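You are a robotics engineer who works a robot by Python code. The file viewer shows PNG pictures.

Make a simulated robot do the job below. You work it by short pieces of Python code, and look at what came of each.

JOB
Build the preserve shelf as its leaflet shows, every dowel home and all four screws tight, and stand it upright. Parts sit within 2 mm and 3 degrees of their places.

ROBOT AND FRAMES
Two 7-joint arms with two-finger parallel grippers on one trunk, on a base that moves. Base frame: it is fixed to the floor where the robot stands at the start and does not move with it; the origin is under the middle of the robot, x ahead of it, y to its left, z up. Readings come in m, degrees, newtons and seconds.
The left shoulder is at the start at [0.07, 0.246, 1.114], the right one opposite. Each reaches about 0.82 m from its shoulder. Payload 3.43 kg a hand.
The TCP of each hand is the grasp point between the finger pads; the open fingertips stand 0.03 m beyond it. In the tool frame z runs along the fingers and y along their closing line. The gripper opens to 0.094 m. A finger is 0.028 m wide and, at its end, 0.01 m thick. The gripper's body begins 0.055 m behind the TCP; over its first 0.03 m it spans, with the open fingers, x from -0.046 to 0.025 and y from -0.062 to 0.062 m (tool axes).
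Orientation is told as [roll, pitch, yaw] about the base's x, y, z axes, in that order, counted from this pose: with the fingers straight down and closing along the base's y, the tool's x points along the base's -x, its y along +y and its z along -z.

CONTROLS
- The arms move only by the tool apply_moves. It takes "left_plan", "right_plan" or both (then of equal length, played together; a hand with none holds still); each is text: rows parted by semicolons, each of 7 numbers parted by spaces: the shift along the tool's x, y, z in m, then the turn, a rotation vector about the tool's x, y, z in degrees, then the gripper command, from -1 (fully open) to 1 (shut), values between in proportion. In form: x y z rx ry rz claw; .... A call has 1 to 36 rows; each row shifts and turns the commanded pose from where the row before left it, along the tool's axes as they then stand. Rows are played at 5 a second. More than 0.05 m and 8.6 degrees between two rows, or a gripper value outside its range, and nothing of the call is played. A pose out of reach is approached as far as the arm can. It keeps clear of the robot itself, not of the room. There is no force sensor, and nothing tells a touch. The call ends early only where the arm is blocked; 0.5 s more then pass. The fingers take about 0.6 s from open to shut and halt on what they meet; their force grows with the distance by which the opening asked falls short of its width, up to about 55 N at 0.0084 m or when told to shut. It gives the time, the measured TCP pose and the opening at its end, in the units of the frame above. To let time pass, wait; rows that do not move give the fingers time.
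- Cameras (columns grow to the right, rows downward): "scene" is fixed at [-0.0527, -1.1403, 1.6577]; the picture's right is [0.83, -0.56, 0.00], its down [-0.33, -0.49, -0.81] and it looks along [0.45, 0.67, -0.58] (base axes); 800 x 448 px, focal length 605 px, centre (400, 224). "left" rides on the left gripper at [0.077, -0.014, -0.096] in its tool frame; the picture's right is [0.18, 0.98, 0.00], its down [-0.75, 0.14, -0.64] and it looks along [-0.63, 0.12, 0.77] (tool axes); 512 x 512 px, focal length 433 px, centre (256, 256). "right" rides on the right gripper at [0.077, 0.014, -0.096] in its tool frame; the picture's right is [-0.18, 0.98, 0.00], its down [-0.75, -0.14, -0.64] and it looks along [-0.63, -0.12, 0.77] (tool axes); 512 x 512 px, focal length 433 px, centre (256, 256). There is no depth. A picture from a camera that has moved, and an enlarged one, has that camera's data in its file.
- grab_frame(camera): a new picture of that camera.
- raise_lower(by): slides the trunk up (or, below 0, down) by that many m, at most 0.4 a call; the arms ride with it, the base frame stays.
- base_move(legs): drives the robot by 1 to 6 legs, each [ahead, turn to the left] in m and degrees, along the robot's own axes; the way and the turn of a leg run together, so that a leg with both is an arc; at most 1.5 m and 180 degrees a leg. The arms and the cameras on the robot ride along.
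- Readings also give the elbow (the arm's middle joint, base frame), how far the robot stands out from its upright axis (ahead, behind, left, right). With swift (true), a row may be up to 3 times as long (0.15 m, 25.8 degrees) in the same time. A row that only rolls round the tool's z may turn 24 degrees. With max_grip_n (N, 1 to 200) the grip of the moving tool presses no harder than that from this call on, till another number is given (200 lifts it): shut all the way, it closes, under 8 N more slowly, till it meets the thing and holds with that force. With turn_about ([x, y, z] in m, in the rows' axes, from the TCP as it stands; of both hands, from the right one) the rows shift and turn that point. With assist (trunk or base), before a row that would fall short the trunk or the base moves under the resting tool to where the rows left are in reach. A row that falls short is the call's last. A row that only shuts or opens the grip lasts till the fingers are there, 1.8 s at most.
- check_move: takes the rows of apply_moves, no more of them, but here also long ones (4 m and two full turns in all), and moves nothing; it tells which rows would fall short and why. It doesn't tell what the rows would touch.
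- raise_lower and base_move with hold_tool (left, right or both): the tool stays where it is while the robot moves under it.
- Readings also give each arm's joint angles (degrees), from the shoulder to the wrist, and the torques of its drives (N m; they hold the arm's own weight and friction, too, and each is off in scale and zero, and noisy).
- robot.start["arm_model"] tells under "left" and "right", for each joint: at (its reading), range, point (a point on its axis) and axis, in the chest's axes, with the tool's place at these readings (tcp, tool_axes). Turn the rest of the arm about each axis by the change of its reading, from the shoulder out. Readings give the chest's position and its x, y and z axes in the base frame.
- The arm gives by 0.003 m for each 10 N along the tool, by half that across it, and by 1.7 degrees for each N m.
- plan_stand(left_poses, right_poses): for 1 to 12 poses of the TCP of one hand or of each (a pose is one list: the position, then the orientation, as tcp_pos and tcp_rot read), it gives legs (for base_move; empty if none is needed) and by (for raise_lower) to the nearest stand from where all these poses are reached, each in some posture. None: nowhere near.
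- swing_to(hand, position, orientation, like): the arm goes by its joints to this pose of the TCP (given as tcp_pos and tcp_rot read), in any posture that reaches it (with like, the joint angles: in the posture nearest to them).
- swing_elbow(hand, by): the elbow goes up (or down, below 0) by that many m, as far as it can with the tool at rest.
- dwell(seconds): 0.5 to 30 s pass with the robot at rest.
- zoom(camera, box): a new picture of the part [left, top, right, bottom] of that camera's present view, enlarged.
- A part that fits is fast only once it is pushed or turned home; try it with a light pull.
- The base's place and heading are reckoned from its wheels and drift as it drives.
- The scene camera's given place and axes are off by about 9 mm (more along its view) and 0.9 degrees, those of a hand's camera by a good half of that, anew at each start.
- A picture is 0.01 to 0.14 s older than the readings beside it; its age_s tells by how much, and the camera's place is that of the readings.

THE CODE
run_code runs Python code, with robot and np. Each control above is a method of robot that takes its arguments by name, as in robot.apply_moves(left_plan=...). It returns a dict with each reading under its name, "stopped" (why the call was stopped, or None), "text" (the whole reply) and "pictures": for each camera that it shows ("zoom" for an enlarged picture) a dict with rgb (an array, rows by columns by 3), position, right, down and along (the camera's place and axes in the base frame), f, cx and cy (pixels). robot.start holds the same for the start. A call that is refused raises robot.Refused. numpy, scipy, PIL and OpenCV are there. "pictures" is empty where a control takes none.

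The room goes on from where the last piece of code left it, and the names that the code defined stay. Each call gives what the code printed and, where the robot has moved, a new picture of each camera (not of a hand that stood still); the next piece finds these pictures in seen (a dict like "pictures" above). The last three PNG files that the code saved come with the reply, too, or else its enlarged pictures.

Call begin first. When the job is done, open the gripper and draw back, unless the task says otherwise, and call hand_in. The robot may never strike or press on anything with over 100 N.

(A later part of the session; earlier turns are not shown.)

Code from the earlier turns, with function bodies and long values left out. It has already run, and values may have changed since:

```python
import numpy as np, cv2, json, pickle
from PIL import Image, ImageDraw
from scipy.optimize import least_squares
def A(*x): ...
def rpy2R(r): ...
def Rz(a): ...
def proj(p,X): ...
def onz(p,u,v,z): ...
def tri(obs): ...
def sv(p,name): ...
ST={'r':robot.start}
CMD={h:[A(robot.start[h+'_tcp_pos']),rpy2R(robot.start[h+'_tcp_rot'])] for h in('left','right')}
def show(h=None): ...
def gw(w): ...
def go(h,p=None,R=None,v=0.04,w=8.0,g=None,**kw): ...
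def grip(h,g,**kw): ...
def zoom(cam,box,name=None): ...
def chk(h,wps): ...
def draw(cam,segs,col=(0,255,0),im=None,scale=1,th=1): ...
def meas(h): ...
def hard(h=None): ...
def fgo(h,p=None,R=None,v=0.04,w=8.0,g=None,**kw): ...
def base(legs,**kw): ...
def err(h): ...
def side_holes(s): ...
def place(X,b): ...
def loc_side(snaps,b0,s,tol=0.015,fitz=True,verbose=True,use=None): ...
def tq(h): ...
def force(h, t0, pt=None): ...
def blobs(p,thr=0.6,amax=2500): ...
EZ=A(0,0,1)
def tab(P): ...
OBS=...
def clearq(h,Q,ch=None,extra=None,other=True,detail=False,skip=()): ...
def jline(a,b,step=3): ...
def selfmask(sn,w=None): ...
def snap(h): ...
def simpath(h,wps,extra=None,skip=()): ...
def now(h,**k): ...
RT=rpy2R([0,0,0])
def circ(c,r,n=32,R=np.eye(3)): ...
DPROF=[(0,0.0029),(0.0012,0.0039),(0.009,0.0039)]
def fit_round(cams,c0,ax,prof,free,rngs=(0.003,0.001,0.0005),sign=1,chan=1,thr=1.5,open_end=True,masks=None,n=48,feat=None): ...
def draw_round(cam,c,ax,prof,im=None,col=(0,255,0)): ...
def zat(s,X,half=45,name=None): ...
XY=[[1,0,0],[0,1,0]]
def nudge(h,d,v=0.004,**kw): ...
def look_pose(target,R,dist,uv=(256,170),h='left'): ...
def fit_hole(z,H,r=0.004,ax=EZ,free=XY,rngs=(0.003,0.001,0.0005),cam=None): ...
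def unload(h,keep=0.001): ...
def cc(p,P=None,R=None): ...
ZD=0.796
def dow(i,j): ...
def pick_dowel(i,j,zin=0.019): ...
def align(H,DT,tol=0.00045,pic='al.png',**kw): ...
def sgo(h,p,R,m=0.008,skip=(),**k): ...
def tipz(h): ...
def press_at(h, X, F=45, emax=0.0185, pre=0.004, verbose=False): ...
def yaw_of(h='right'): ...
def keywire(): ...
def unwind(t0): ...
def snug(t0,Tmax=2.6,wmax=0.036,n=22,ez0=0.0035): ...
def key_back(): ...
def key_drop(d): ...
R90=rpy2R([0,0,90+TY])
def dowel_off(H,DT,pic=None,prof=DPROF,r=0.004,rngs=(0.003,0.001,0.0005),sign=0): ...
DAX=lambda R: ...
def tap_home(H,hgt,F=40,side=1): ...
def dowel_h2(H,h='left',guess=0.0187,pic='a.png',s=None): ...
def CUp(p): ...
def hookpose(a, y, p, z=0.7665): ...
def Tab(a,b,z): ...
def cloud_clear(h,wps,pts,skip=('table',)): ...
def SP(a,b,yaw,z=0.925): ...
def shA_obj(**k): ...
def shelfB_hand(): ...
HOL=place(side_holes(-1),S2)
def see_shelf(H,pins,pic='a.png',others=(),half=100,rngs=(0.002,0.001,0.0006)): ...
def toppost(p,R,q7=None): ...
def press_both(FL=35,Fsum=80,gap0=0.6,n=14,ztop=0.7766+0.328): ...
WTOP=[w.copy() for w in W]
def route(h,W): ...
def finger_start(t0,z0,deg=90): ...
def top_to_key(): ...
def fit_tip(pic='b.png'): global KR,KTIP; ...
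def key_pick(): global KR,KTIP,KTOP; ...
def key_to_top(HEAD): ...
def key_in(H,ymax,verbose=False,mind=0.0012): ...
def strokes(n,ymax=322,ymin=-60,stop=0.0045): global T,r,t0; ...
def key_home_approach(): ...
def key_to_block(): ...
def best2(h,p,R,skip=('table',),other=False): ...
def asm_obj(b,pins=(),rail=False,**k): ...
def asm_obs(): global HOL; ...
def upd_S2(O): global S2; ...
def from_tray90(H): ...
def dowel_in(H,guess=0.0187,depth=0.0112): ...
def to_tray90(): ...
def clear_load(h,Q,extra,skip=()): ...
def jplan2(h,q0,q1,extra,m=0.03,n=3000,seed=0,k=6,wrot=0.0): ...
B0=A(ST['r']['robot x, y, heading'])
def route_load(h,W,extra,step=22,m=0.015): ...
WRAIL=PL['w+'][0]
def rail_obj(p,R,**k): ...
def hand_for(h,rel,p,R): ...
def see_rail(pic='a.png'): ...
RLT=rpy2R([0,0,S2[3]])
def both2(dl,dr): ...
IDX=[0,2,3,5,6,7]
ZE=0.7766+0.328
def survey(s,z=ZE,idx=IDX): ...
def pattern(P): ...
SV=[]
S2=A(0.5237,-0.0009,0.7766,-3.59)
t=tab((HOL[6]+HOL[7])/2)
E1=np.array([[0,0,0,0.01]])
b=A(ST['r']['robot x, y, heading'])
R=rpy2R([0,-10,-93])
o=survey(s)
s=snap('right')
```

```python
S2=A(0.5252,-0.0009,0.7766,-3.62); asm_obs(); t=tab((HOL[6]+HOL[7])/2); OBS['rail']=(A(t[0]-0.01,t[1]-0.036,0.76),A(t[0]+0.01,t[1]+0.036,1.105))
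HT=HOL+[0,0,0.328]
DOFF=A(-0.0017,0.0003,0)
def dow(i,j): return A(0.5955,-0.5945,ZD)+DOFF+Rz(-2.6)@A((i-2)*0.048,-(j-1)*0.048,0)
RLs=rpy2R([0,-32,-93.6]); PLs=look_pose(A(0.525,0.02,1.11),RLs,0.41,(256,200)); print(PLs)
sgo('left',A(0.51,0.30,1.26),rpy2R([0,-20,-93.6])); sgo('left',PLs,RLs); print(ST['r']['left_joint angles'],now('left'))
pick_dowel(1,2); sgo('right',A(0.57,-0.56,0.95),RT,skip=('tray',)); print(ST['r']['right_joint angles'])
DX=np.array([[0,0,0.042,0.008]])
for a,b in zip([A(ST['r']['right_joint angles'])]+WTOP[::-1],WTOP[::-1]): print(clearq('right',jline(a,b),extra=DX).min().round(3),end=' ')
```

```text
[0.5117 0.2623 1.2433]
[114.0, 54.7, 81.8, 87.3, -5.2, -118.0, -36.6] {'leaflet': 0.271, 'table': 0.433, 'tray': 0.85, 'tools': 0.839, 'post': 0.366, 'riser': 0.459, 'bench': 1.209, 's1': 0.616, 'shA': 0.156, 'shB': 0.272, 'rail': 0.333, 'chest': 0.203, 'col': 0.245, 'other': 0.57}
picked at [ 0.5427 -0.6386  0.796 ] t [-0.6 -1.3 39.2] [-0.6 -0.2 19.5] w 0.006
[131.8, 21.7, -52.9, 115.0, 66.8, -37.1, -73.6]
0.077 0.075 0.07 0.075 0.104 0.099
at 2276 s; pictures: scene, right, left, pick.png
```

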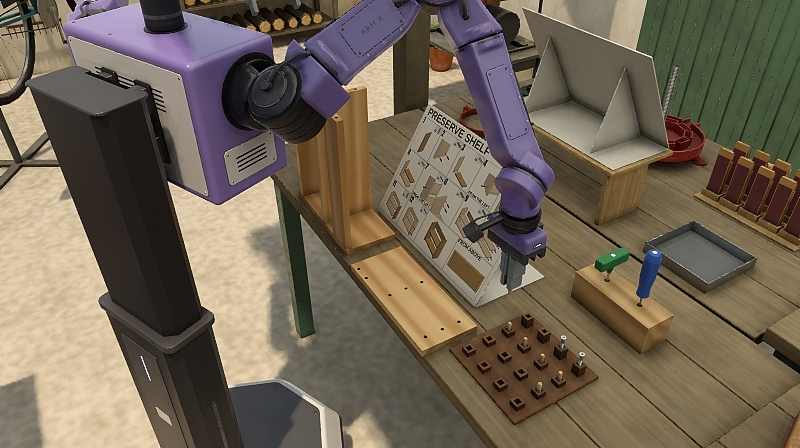

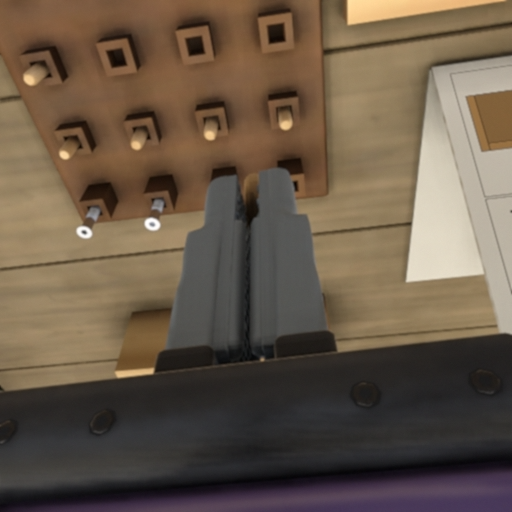

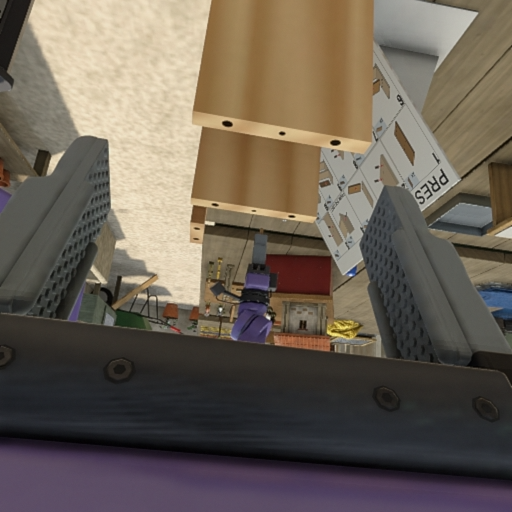

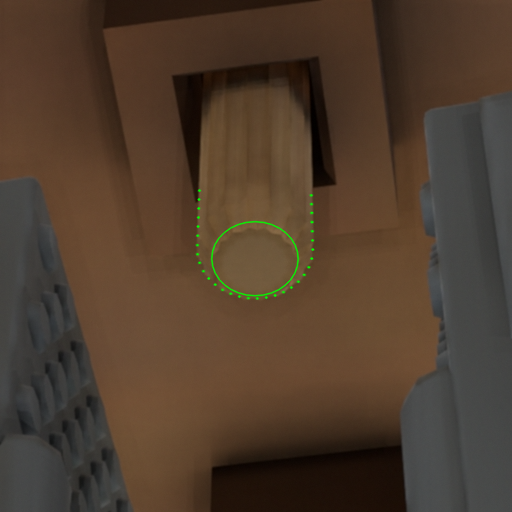

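```python
R180=rpy2R([0,0,180+S2[3]])
for i in (7,6,3,5,0,2):
    print(i); best2('right',HT[i]+[0,0,0.03],R180,skip=('rail','shA','shB'),other=True)
route('right',WTOP[::-1]); sgo('right',A(0.57,-0.15,1.19),rpy2R([0,0,135])); sgo('right',A(0.55,-0.13,1.19),R180)
print(ST['r']['right_joint angles'],chk('right',[(HT[7]+[0,0,0.08],R180),(HT[7]+[0,0,0.015],R180)]),simpath('right',[(HT[7]+[0,0,0.08],R180),(HT[7]+[0,0,0.04],R180)]))
```

```text
7
    s- w- [162.  31.  41. 139. -26. -66. -71.] marg 5.0 clear 0.114
    s- w+ [162.  31.  41. 139. 118.  66.  73.] marg 5.0 clear 0.114
    s+ w- [ -27.  142. -132.  139.  -32.  -74.  -62.] marg 5.0 clear 0.119
    s+ w+ [ -27.  142. -132.  139.  107.   74.   77.] marg 5.0 clear 0.119
6
    s- w- [156.  26.  47. 133. -25. -66. -69.] marg 11.0 clear 0.117
    s- w+ [156.  26.  47. 133. 119.  66.  75.] marg 11.0 clear 0.117
    s+ w- [ -54.  139. -108.  133.  -38.  -92.  -43.] marg 8.0 clear 0.128
    s+ w+ [ -54.  139. -108.  133.   87.   92.   82.] marg 8.0 clear 0.128
3
    s- w- [143.  17.  55. 118. -27. -72. -64.] marg 26.0 clear 0.133
    s- w+ [143.  17.  55. 118. 114.  72.  77.] marg 26.0 clear 0.133
5
    s- w- [131.  25.  58. 107. -32. -83. -66.] marg 37.0 clear 0.149
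    s- w+ [131.  25.  58. 107. 100.  83.  66.] marg 37.0 clear 0.149
0
    s- w- [124.  -2.  67.  85. -27. -86. -57.] marg 21.0 clear 0.041
    s- w+ [121.  -1.  70.  85.  98.  89.  74.] marg 22.0 clear 0.041
2
    s- w- [126.  -4.  56.  74. -18. -85. -72.] marg 19.0 clear 0.037
    s- w+ [126.  -4.  56.  74. 112.  85.  58.] marg 19.0 clear 0.037
right q [148.2, 51.8, 48.5, 121.8, -28.1, -97.1, 17.3]
[131.6, 51.1, 68.7, 122.6, -28.8, -105.8, -56.2] every row is in reach {'leaflet': 0.233, 'table': 0.332, 'tray': 0.464, 'tools': 0.442, 'post': 0.576, 'riser': 0.366, 'bench': 0.555, 's1': 0.336, 'shA': 0.193, 'shB': 0.077, 'rail': 0.005, 'chest': 0.117, 'col': 0.16, 'other': 0.286}
at 2289 s; pictures: scene, right
```

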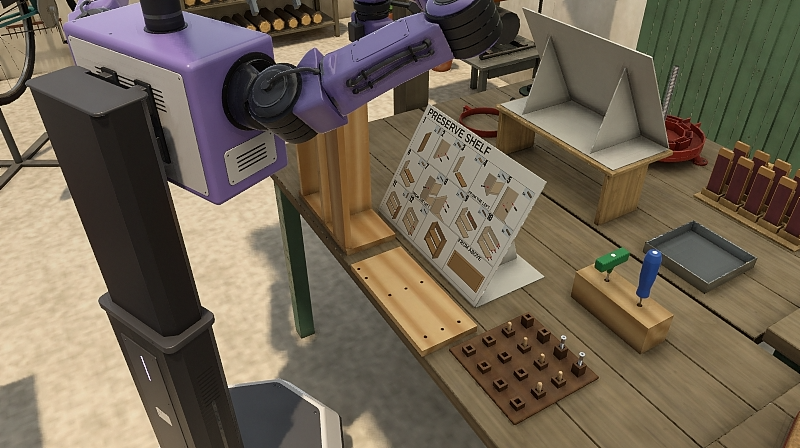

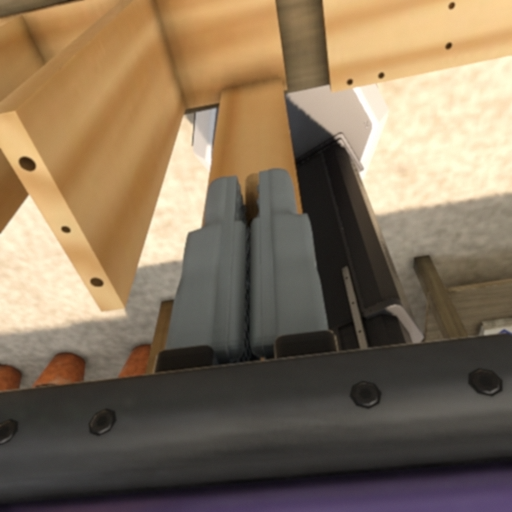

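```python
sgo('right',HT[7]+[0,0,0.08],R180,v=0.02); sR=snap('right'); c,n,m=fit_hole(zat(sR,HT[7],43),HT[7],rngs=(0.004,0.0012,0.0005)); print(c-HT[7],n,m); Hc=c
fgo('right',Hc+[0,0,0.062],R180,v=0.008); print(ST['r']['right_joint angles'])
off,DT=align(Hc,A(0,-0.0006,0.049))
```

```text
[0.0013 0.0004 0.    ] 48 0.02
[133.9, 49.0, 70.6, 136.9, -30.2, -97.1, -45.4]
 off [  0.05  -0.55 -13.98] HR-HL [ 0.5 -0.  -0.1] tip [-0.1 -0.6 48.6] (48, 0.01, 48, 0.05, 35, 0.04)
 off [ 0.38  0.08 -8.06] HR-HL [ 0.5 -0.  -0.2] tip [-0.1 -0.6 48.8] (34, 0.01, 48, 0.05, 35, 0.04)
at 2293 s; pictures: scene, right, al.png
```

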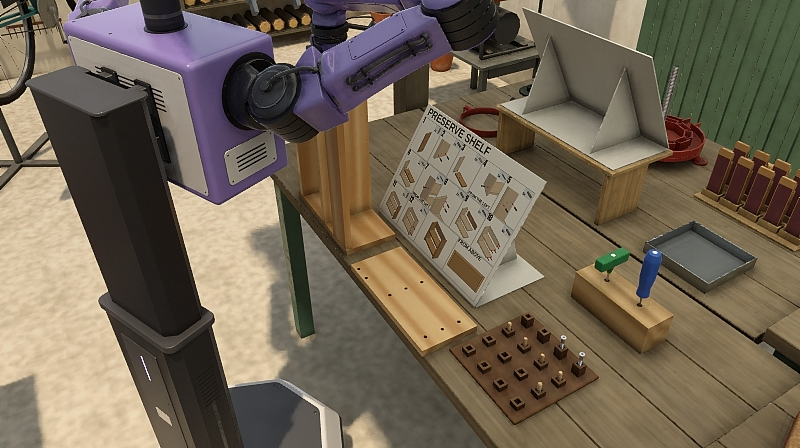

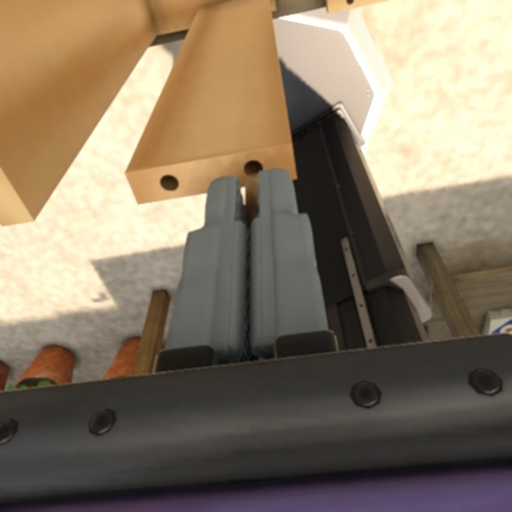

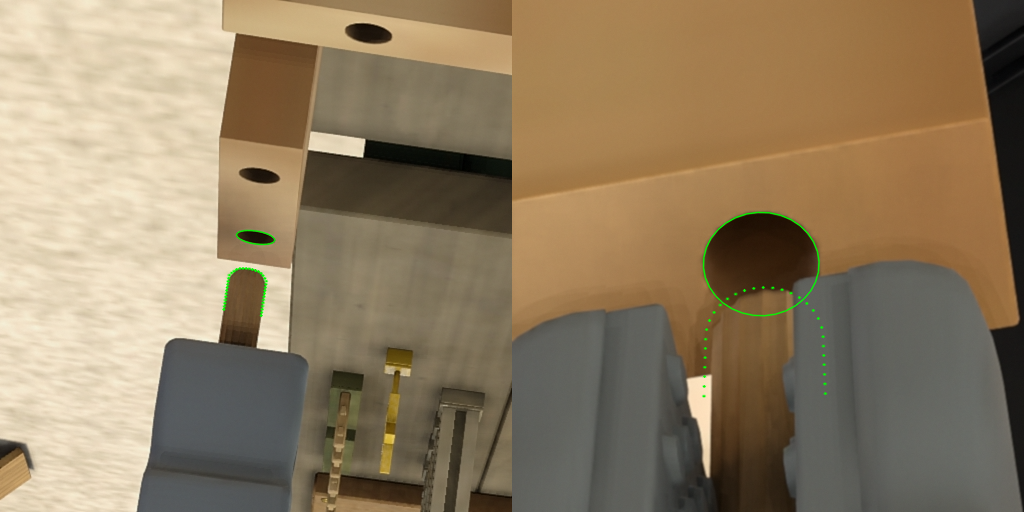

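```python
def seat(off,depth,F=27,h='right'):
    z0=CMD[h][0][2]+off[2]; nudge(h,[0,0,off[2]+0.002],v=0.002); t0=tq(h); zt=z0+err(h)[0][2]*0.0005
    nudge(h,[0,0,-0.008],v=0.001); d=zt-meas(h)[0][2]; print(' entry depth %.1f'%(d*1000),force(h,t0)[0])
    if d<0.0022: nudge(h,[0,0,0.012],v=0.003); raise RuntimeError('did not enter')
    for k in range(12):
        f=force(h,t0)[0]; e=err(h)[0]; d=zt-meas(h)[0][2]
        if f[2]>F or e[2]>15 or d>depth: break
        nudge(h,[0,0,-0.004],v=0.0013,tol=0.03)
    print(' depth %.1f'%(d*1000),f,e.round(1))
    unload(h); grip(h,gw(0.02)); nudge(h,[0,0,0.045],v=0.01); return d
def tap_home(H,hgt,F=40,side=1,emax=0.0185,verbose=False):
    R=CMD['right'][1]; X=H+[0,0,hgt]-R[:,1]*(side*0.0052-0.0005); grip('right',1)
    go('right',[X[0],X[1],CMD['right'][0][2]],None,v=0.004); press_at('right',X,F,emax=emax,verbose=verbose); nudge('right',[0,0,0.025],v=0.01)
d=seat(off,0.010); h=dowel_h2(Hc,guess=0.030-d,pic='b.png'); tap_home(Hc,h,F=46,emax=0.021,verbose=True); h=dowel_h2(Hc,guess=0.012)
```

```text
entry depth 3.7 [ 0.  -4.1  7.7]
 depth 10.0 [ 2.  -5.3 22. ] [-1.1  0.6  8.1]
dowel proud 19.68 35 0.05 13
 press [(12.3, np.float64(-0.9)), (19.9, np.float64(-1.3)), (25.8, np.float64(-3.2)), (31.7, np.float64(-5.4)), (35.6, np.float64(-7.3)), (39.6, np.float64(-9.2)), (44.7, np.float64(-10.6))] f [ 2.1 -1.7 44.7] e [-2.8  0.5 17.9]
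dowel proud 12.26 22 0.06 13
at 2314 s; pictures: scene, right, b.png, a.png
```

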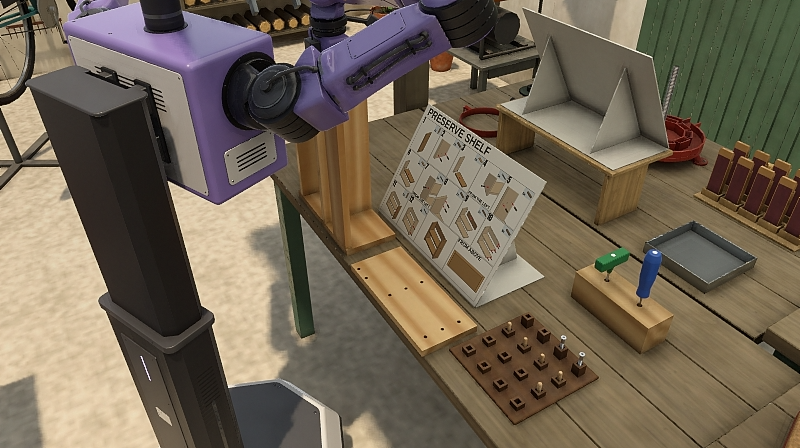

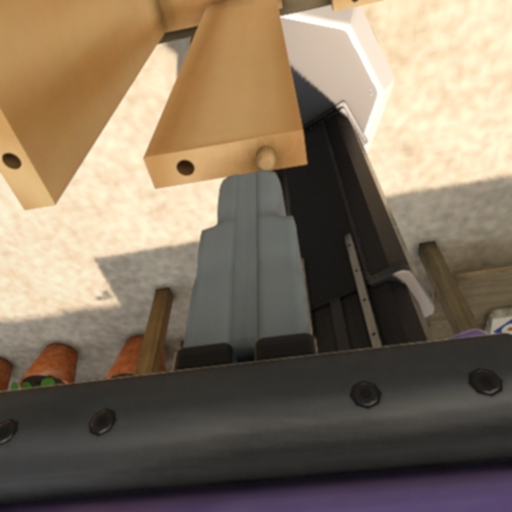

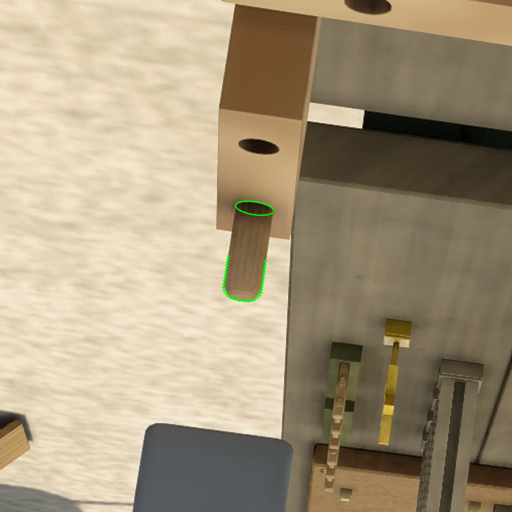

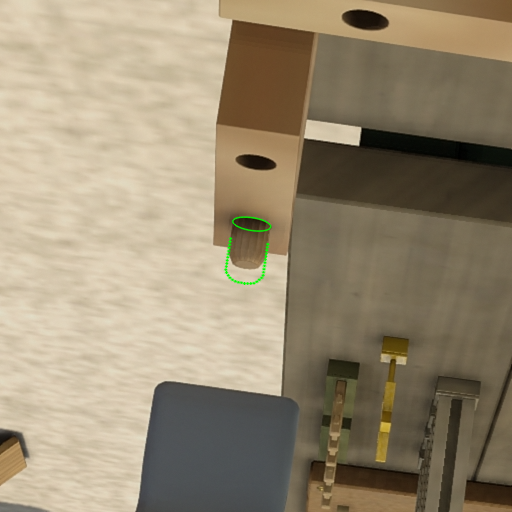

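```python
h=dowel_h2(Hc,guess=0.009,pic='b.png'); tap_home(Hc,h,F=52,emax=0.021,verbose=True); h=dowel_h2(Hc,guess=0.0085)
```

```text
dowel proud 9.01 35 0.04 13
STOPPED: stopped in row 3 (right hand): the arm was blocked; the commanded pose is now the measured one
['stopped in row 3 (right hand): the arm was blocked; the commanded pose is now the measured one']
left [0.5123 0.2639 1.2422] [-0.1, -32.1, -93.6] w 0.0941 q [112.4, 54.9, 84.0, 87.4, -5.6, -118.8, -35.6] tq [13.56, -2.53, 10.36, -2.5, 0.78, 0.23, 0.03]
right [ 0.4644 -0.1178  1.142 ] [0.1, 0.5, 176.4] w 0.0002 q [131.3, 47.4, 68.8, 137.7, -36.1, -93.6, -45.1] tq [8.88, -0.99, 4.86, -3.22, -0.58, -0.1, 0.08]
press ended: move fell short or is off
 press [(12.7, np.float64(-1.2)), (22.5, np.float64(-0.8)), (29.8, np.float64(-1.1)), (39.0, np.float64(-0.7))] f [ 2.4 -1.8 39. ] e [-1.5  0.5 17.3]
dowel proud 9.02 35 0.06 13
at 2324 s; pictures: scene, b.png, a.png
```

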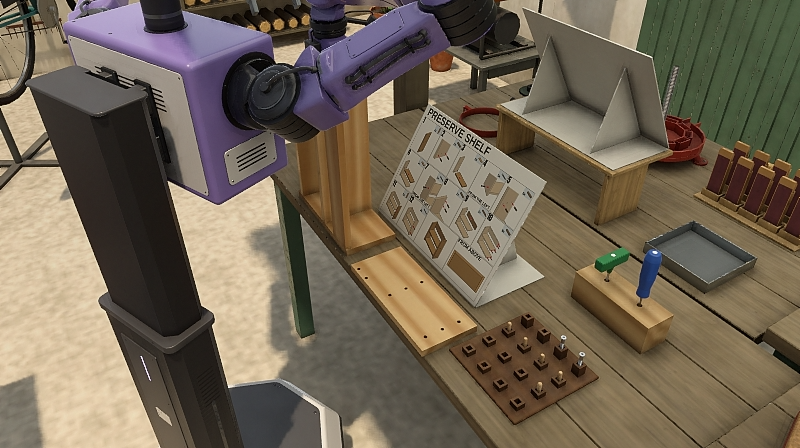

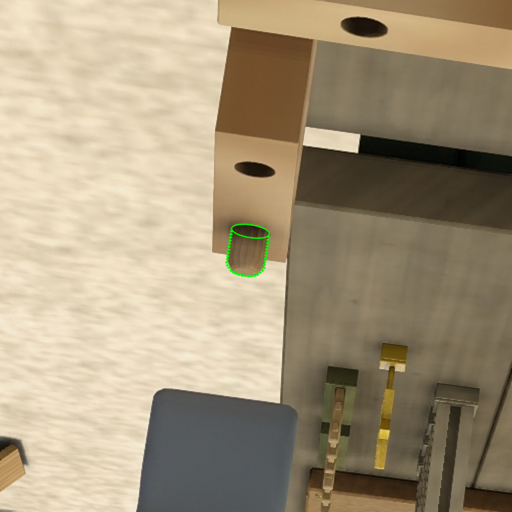

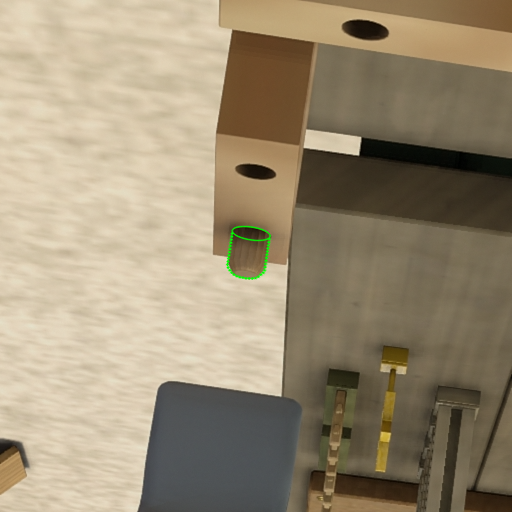

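```python
def press_at(h,X,F=45,emax=0.0185,pre=0.004,verbose=False,zstop=None):
    X=A(X); go(h,X+[0,0,0.0295+pre],None,v=0.012,tol=0.03); go(h,X+[0,0,0.0295+0.002],None,v=0.002); t0=tq(h)
    go(h,X+[0,0,0.0295-0.006],None,v=0.002,tol=0.035); log=[]
    try:
        for k in range(16):
            f=force(h,t0)[0]; e=err(h)[0]; log.append((float(f[2]),float(round((tipz(h)-X[2])*1000,1))))
            if f[2]>F-2 or e[2]>emax*1000: break
            nudge(h,[0,0,-min(0.004,max(0.001,(F-f[2])/2600))],v=0.0015,tol=0.04)
    except RuntimeError as ex:
        print('press ended:',ex); hard()
    zl=tipz(h); print(' press',log if verbose else log[-2:],'f',f,'e',e.round(1))
    go(h,[X[0],X[1],zl+0.0295+0.005],None,v=0.004,tol=0.04); return zl
def top_dowel(ij,i):
    p=CMD['right'][0]; sgo('right',A(p[0],p[1],1.19),None,v=0.015)
    sgo('right',A(0.55,-0.13,1.19),R180); sgo('right',A(0.57,-0.15,1.19),rpy2R([0,0,135])); sgo('right',A(0.58,-0.17,1.19),R90); route('right',WTOP)
    pick_dowel(*ij); sgo('right',A(0.57,-0.56,0.95),RT,skip=('tray',)); route('right',WTOP[::-1]); sgo('right',A(0.57,-0.15,1.19),rpy2R([0,0,135])); sgo('right',A(0.55,-0.13,1.19),R180)
    sgo('right',HT[i]+[0,0,0.082],R180,v=0.025); sR=snap('right'); c,n,m=fit_hole(zat(sR,HT[i],43),HT[i],rngs=(0.004,0.0012,0.0005)); print(c-HT[i],n,m,now('right')['other'])
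    if m>0.1: raise RuntimeError('hole fit')
    fgo('right',c+[0,0,0.062],R180,v=0.008); off,DT=align(c,A(0,-0.0006,0.0485))
    d=seat(off,0.010); h=dowel_h2(c,guess=0.030-d,pic='b.png')
    if not 0.014<h<0.024: raise RuntimeError('odd height')
    tap_home(c,h,F=46,emax=0.0225); h=dowel_h2(c,guess=0.0095); return c,h
Hc,h=top_dowel((1,3),6)
```

```text
right q [155.2, 37.7, -50.1, 114.8, 0.5, -24.4, -27.5]
picked at [ 0.5404 -0.6851  0.796 ] t [-0.6 -0.6 40.1] [ 0.9  0.7 19.1] w 0.006
right q [148.8, 51.5, 48.0, 121.9, -28.2, -96.7, 16.9]
[-0.0001  0.0015  0.    ] 48 0.02 0.251
 off [  0.67  -1.37 -13.23] HR-HL [ 0.6 -0.1 -1. ] tip [ 0.7 -0.6 49. ] (48, 0.02, 48, 0.04, 21, 0.11)
 off [ -0.91   0.27 -10.13] HR-HL [ 0.4 -0.  -1. ] tip [ 0.5 -0.6 47.2] (32, 0.01, 48, 0.03, 33, 0.05)
 off [-0.71  0.38 -9.83] HR-HL [ 0.2 -0.  -1. ] tip [ 0.4 -0.6 47.5] (33, 0.02, 48, 0.03, 33, 0.05)
 off [-0.18  0.08 -9.66] HR-HL [ 0.2 -0.  -1.2] tip [ 0.5 -0.6 47.4] (34, 0.01, 48, 0.03, 24, 0.04)
 entry depth 3.3 [0.6 3.3 4.9]
 depth 10.9 [-0.8 -1.  16.5] [1.  0.6 7.4]
dowel proud 21.11 27 0.06 13
 press [(43.5, -12.2), (46.2, -12.7)] f [ 2.2 -1.1 46.2] e [-1.8 -0.4 18.9]
dowel proud 10.71 24 0.06 13
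at 2385 s; pictures: scene, right, al.png, b.png, a.png
```

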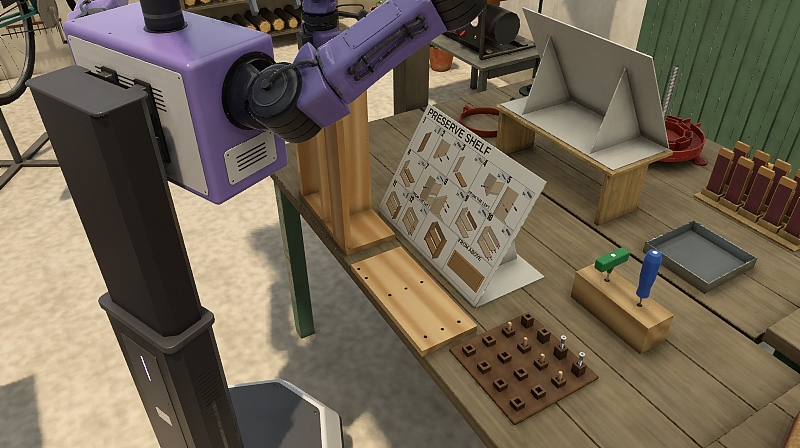

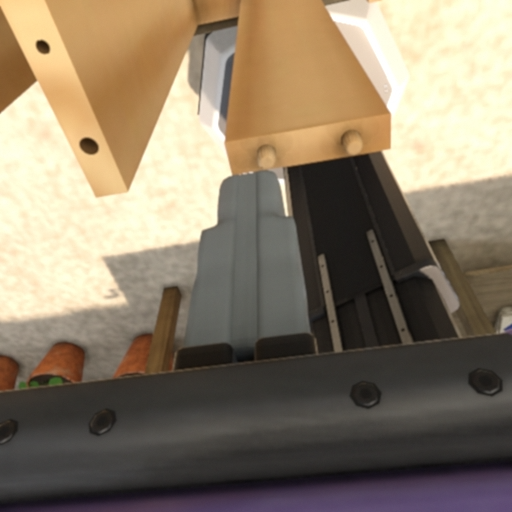

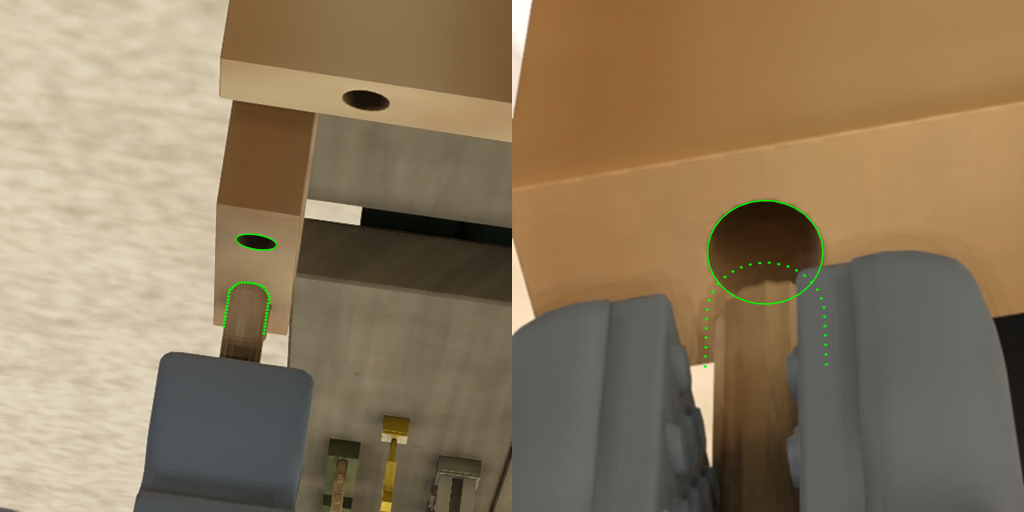

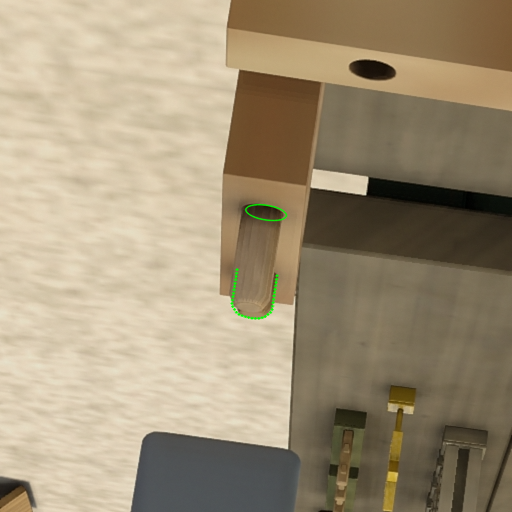

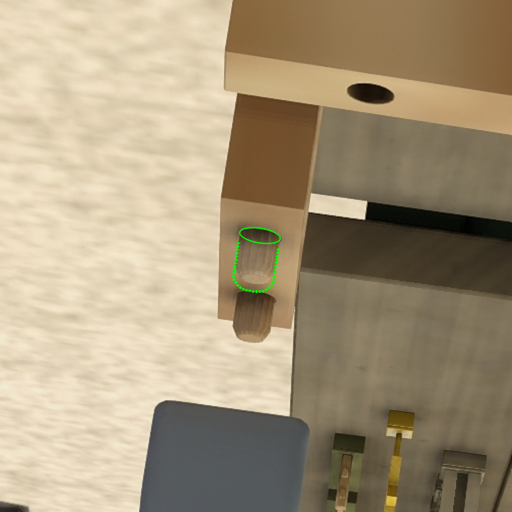

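```python
Hc,h=top_dowel((2,0),3); sv(np.array(Image.open('a.png')),'c.png')
Hc,h=top_dowel((2,1),5)
```

```text
right q [155.2, 38.0, -50.1, 114.6, 0.1, -24.5, -27.1]
picked at [ 0.5955 -0.5454  0.796 ] t [-0.3 -0.2 40.8] [-1.7 -0.8 19.5] w 0.0059
right q [149.0, 50.9, 47.6, 121.4, -27.7, -96.6, 16.4]
[0.0002 0.0006 0.    ] 48 0.02 0.18
 off [  1.93  -0.67 -15.4 ] HR-HL [ 0.7 -0.  -0.4] tip [-1.  -0.6 47.2] (48, 0.02, 48, 0.02, 33, 0.09)
 off [-0.37  0.1  -7.2 ] HR-HL [ 0.6 -0.  -0.4] tip [-1.2 -0.6 47.5] (28, 0.01, 48, 0.01, 35, 0.05)
 entry depth 4.5 [-0.6  5.3  4.5]
 depth 11.1 [ 1.   4.7 14.6] [-0.5  1.   7.2]
dowel proud 20.68 33 0.07 13
STOPPED: stopped in row 1 (right hand): the arm was blocked; the commanded pose is now the measured one
['stopped in row 1 (right hand): the arm was blocked; the commanded pose is now the measured one']
left [0.5112 0.2629 1.2439] [-0.1, -31.9, -93.6] w 0.0941 q [112.3, 55.0, 84.0, 87.5, -5.7, -118.7, -35.7] tq [13.45, -2.54, 10.25, -2.61, 0.76, 0.25, 0.06]
right [ 0.4851 -0.0079  1.1428] [-0.3, 0.5, 176.3] w 0.0139 q [124.1, 25.3, 72.1, 116.2, -36.6, -90.3, -46.1] tq [11.36, 1.61, 5.82, -3.46, -0.26, -0.23, -0.02]
press ended: move fell short or is off
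 press [(42.2, -11.9), (42.5, -12.7)] f [ 1.4  1.9 42.5] e [-2.   1.  20.3]
dowel proud 8.90 34 0.09 13
right q [155.3, 37.8, -50.2, 114.5, 1.2, -25.1, -28.2]
picked at [ 0.5932 -0.5933  0.796 ] t [-0.1 -0.2 40.8] [-0.5 -1.8 18.1] w 0.0059
right q [149.0, 50.8, 47.4, 121.6, -27.7, -96.2, 16.5]
[-0.0009 -0.0014  0.    ] 9 0.09 0.176
 off [  0.41  -0.17 -14.28] HR-HL [ 1.5  0.2 -1.2] tip [ 0.5 -0.7 47.3] (10, 0.13, 48, 0.03, 34, 0.11)
Traceback (most recent call last):
  File "code250", line 2, in <module>
    Hc,h=top_dowel((2,1),5)
         ~~~~~~~~~^^^^^^^^^
  File "code249", line 19, in top_dowel
    fgo('right',c+[0,0,0.062],R180,v=0.008); off,DT=align(c,A(0,-0.0006,0.0485))
                                                    ~~~~~^^^^^^^^^^^^^^^^^^^^^^^
  File "code179", line 14, in dowel_off
    if max(m1,m2,m3)>0.25 or min(n1,n2)<18 or n3<14 or np.linalg.norm(HR-HL)>0.004: raise RuntimeError('poor fit')
                                                                                    ^^^^^^^^^^^^^^^^^^^^^^^^^^^^^^
RuntimeError: poor fit
at 2481 s; pictures: scene, right, c.png, pick.png, al.png
```

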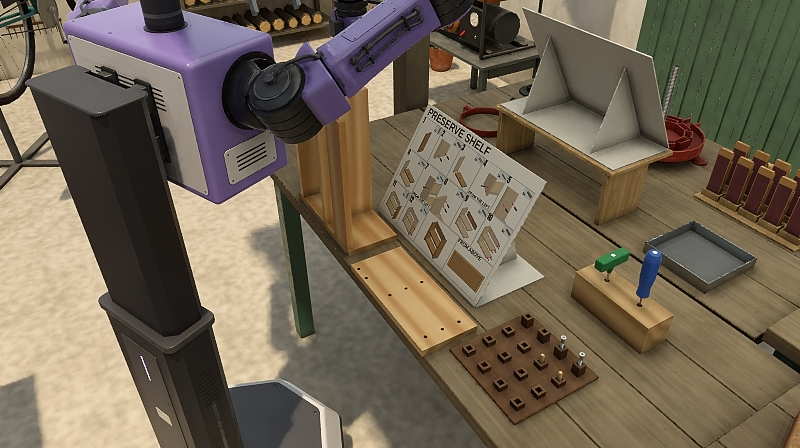

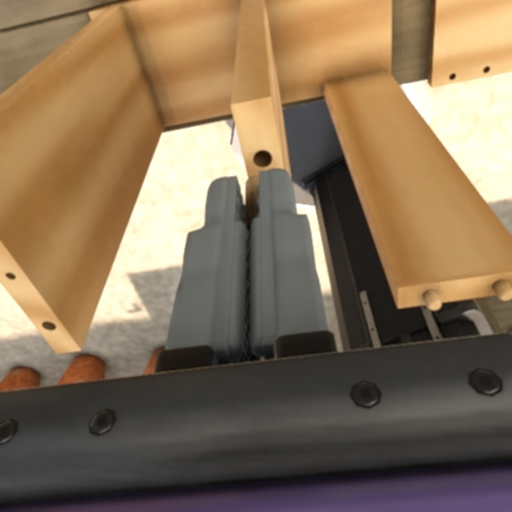

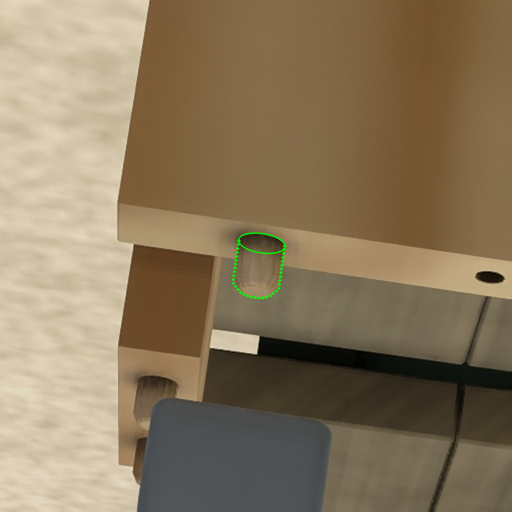

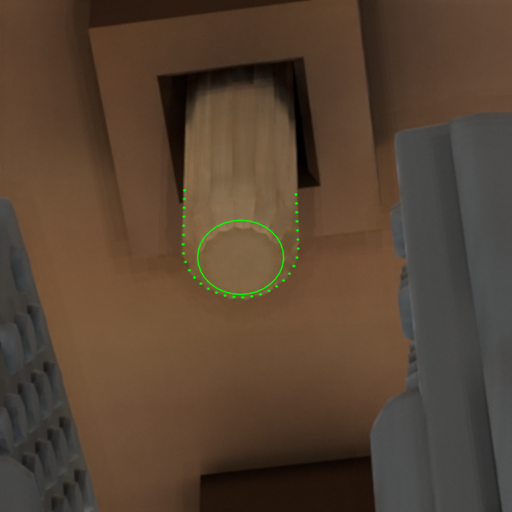

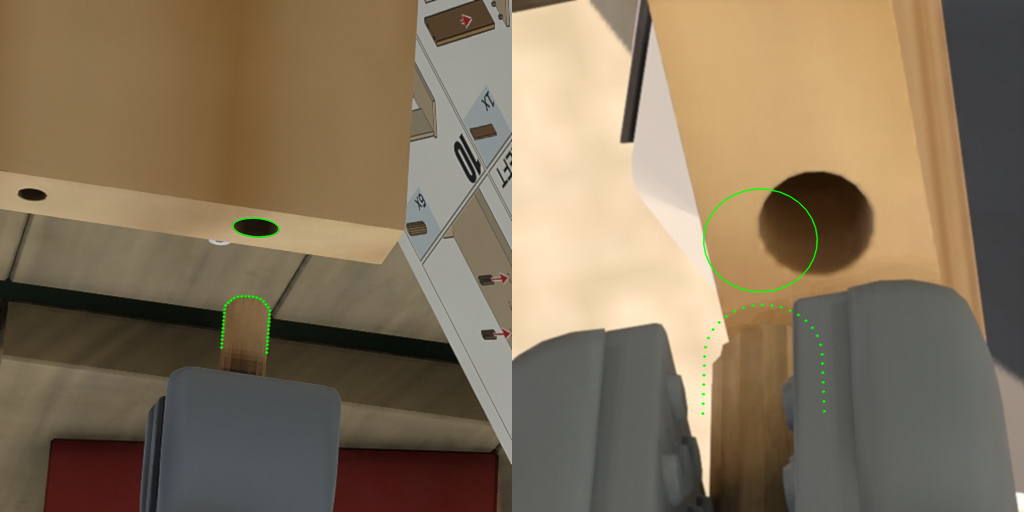

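```python
nudge('right',[0,0,0.02],v=0.008)
def loc_top(snaps,use=(0,1,2,4,5),tol=0.012):
    global S2,HT
    b=loc_side(snaps,A(S2[0],S2[1],ZE,S2[3]),-1,tol=tol,fitz=False,use=list(use)); old=S2.copy(); S2=A(b[0],b[1],0.7766,b[3]); asm_obs(); HT=HOL+[0,0,0.328]
    t=tab((HOL[6]+HOL[7])/2); OBS['rail']=(A(t[0]-0.011,t[1]-0.037,0.76),A(t[0]+0.011,t[1]+0.037,1.105)); print('moved',S2-old)
sR=snap('right'); sL=snap('left'); loc_top([sR]); 
sv(np.concatenate([draw(cc(s),[circ(HT[i],0.004) for i in range(8)]) for s in(sR,sL)],1),'a.png'); zoom('scene',[280,60,420,290],'b.png')
```

```text
side [ 0.5247 -0.0068  1.1046 -3.1706] n 2 rms 0.24
moved [-0.0005 -0.0059  0.      0.4494]
at 2482 s; pictures: scene, right, a.png, b.png
```

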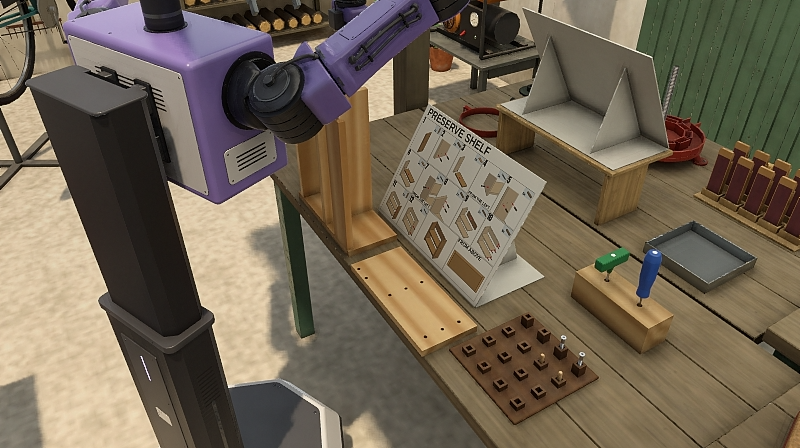

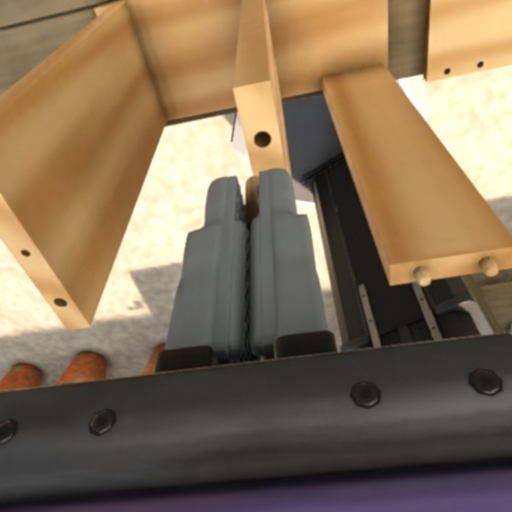

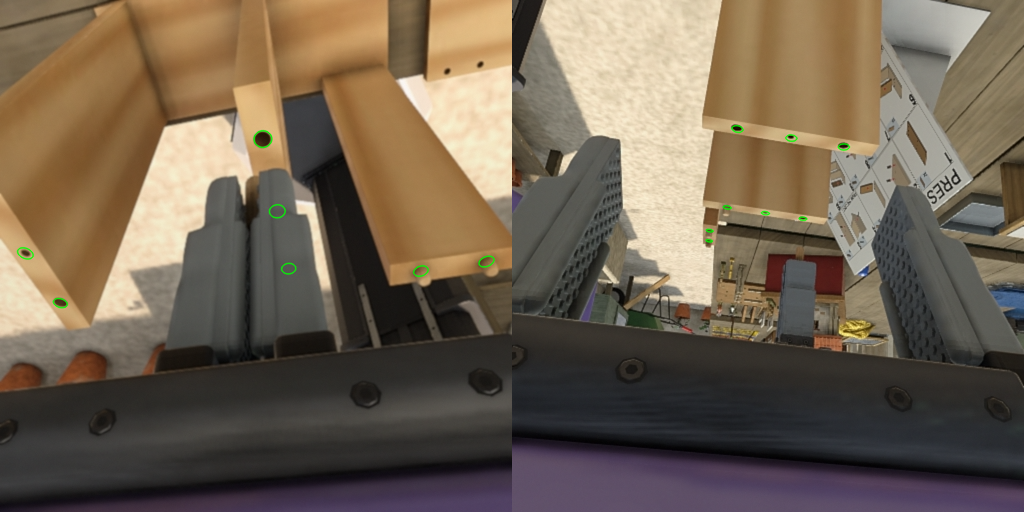

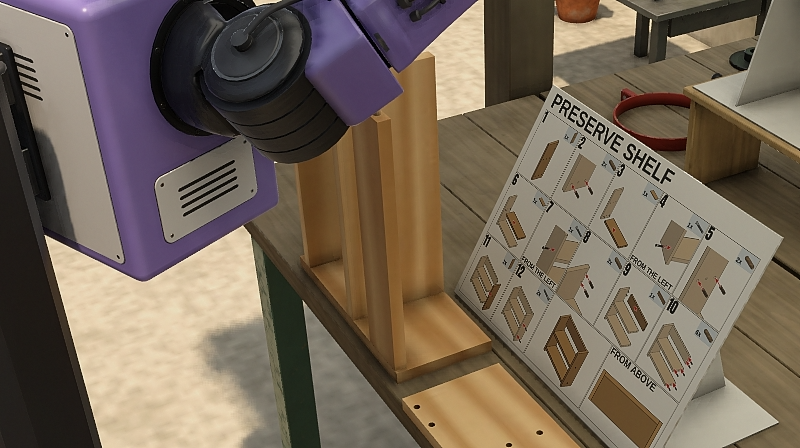

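```python
def tap_home2(H,h,F=46,emax=0.0225):
    s=snap('right'); T=H+[0,0,h]; z=zat(s,T,43); c,n,m=fit_round([cc(z)],T,EZ,DPROF,XY,sign=0,chan=0,rngs=(0.002,0.001,0.0005)); sv(draw_round(cc(z),c,EZ,DPROF),'c.png')
    if m>0.2 or n<14 or np.linalg.norm(c-T)>0.0025: print('top fit poor',c-T,n,m); c=T
    R=CMD['right'][1]; X=c-R[:,1]*0.0057; grip('right',1); go('right',X+[0,0,0.0295+0.008],None,v=0.006)
    e=np.zeros(3)
    for k in range(2): go('right',X-e+[0,0,0.0295+0.006-0.001*k],None,v=0.003); e=e+err('right')[0]*[5e-4,5e-4,0]
    press_at('right',X-e,F,emax=emax); nudge('right',[0,0,0.03],v=0.01); print(' w',ST['r']['right_width'])
def finish_dowel(i):
    sR=snap('right'); c,n,m=fit_hole(zat(sR,HT[i],43),HT[i],rngs=(0.004,0.0012,0.0005)); print(c-HT[i],n,m,now('right')['other'])
    if m>0.1 or n<30: raise RuntimeError('hole fit')
    fgo('right',c+[0,0,0.062],R180,v=0.008); off,DT=align(c,A(0,-0.0006,0.048))
    d=seat(off,0.010); h=dowel_h2(c,guess=0.031-d,pic='b.png')
    if not 0.014<h<0.024: raise RuntimeError('odd height')
    tap_home2(c,h); h=dowel_h2(c,guess=0.0092); return c,h
def fetch_top(ij,i):
    p=CMD['right'][0]; sgo('right',A(p[0],p[1],1.19),None,v=0.015)
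    sgo('right',A(0.55,-0.13,1.19),R180); sgo('right',A(0.57,-0.15,1.19),rpy2R([0,0,135])); sgo('right',A(0.58,-0.17,1.19),R90); route('right',WTOP)
    pick_dowel(*ij); sgo('right',A(0.57,-0.56,0.95),RT,skip=('tray',)); route('right',WTOP[::-1]); sgo('right',A(0.57,-0.15,1.19),rpy2R([0,0,135])); sgo('right',A(0.55,-0.13,1.19),R180)
    sgo('right',HT[i]+[0,0,0.082],R180,v=0.025)
fgo('right',HT[5]+[0,0,0.082],R180,v=0.008); Hc,h=finish_dowel(5)
```

```text
[0.0004 0.0005 0.    ] 48 0.02 0.182
 off [ -0.18  -0.62 -16.59] HR-HL [0.5 0.1 0.7] tip [ 0.2 -0.6 45.4] (48, 0.02, 48, 0.01, 34, 0.11)
 off [ 0.31 -0.   -7.7 ] HR-HL [0.9 0.1 0.7] tip [ 0.  -0.6 46.1] (30, 0.02, 48, 0.01, 25, 0.03)
 entry depth 3.1 [2.2 2.1 5.1]
 depth 14.3 [-3.2 -1.   7.5] [-2.   0.6  3.4]
dowel proud 18.13 29 0.06 13
 press [(43.3, -10.1), (45.3, -10.2)] f [ 4.5 -0.1 45.3] e [-0.9  1.2 22.3]
 w 0.0
dowel proud 9.11 34 0.05 13
at 2509 s; pictures: scene, right, b.png, c.png, a.png
```

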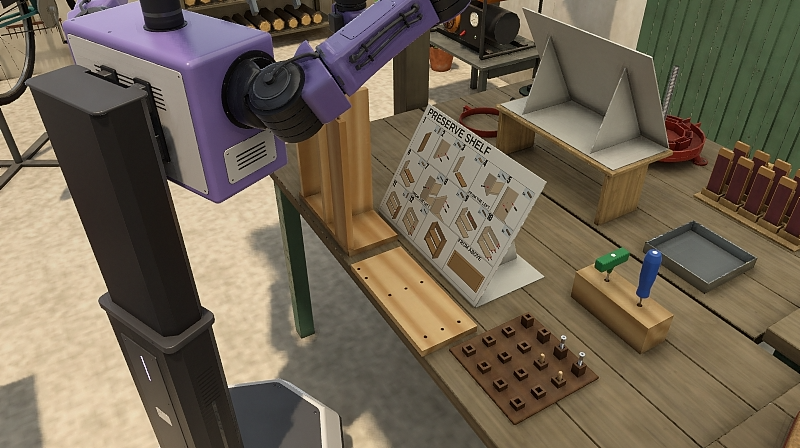

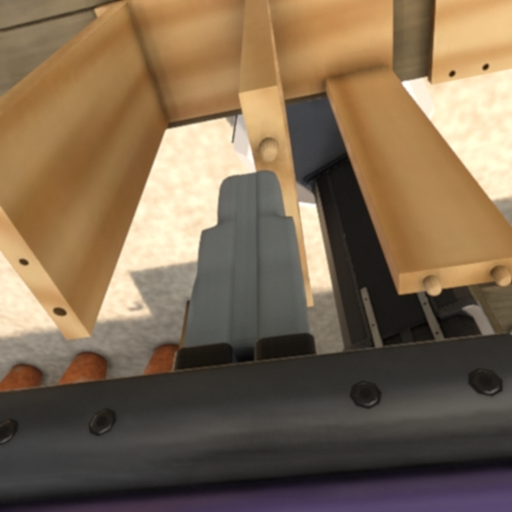

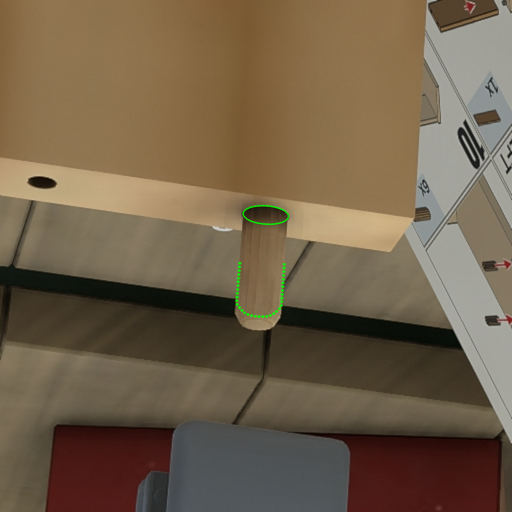

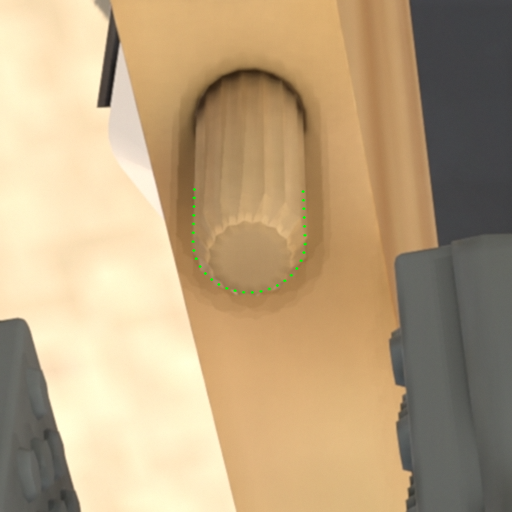

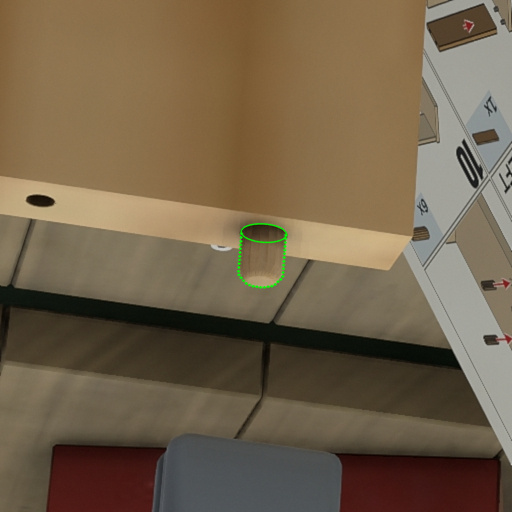

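```python
sgo('left',PLs+[0.005,0.065,-0.02],RLs,v=0.015)
def finish_dowel(i):
    sR=snap('right'); c,n,m=fit_hole(zat(sR,HT[i],43),HT[i],rngs=(0.004,0.0012,0.0005)); print(c-HT[i],n,m,now('right')['other'])
    if m>0.1 or n<30: raise RuntimeError('hole fit')
    fgo('right',c+[0,0,0.062],R180,v=0.008); off,DT=align(c,A(0,-0.0006,0.048))
    d=seat(off,0.010); h=dowel_h2(c,guess=0.0205,pic='b.png')
    if not 0.016<h<0.024: raise RuntimeError('odd height')
    tap_home2(c,h); h=dowel_h2(c,guess=0.0092); return c,h
fetch_top((2,2),0); Hc,h=finish_dowel(0)
```

```text
right q [156.4, 38.7, -50.6, 114.3, -1.3, -25.2, -26.4]
picked at [ 0.5904 -0.6408  0.796 ] t [-0.4 -0.1 40. ] [-0.1 -0.6 19.5] w 0.006
right q [149.2, 50.8, 47.5, 121.3, -27.5, -96.6, 16.3]
[0.001  0.0003 0.    ] 48 0.03 0.116
 off [ -0.08  -0.86 -15.1 ] HR-HL [ 0.6 -0.   0.7] tip [ 0.8 -0.6 47.6] (48, 0.02, 48, 0.02, 28, 0.15)
 off [-0.34  0.07 -7.39] HR-HL [-0.1  0.   0.8] tip [ 0.9 -0.6 47.3] (30, 0.02, 48, 0.02, 30, 0.06)
 entry depth 3.4 [ 0.3 -3.   4.2]
 depth 15.8 [-4.2 -0.8  5.4] [-1.5  0.2  2.3]
dowel proud 19.84 28 0.03 13
 press [(42.2, -11.8), (44.7, -12.2)] f [ 2.7  1.1 44.7] e [-1.   0.6 22.4]
 w 0.0001
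dowel proud 9.10 31 0.04 13
at 2573 s; pictures: scene, right, left, b.png, c.png, a.png
```

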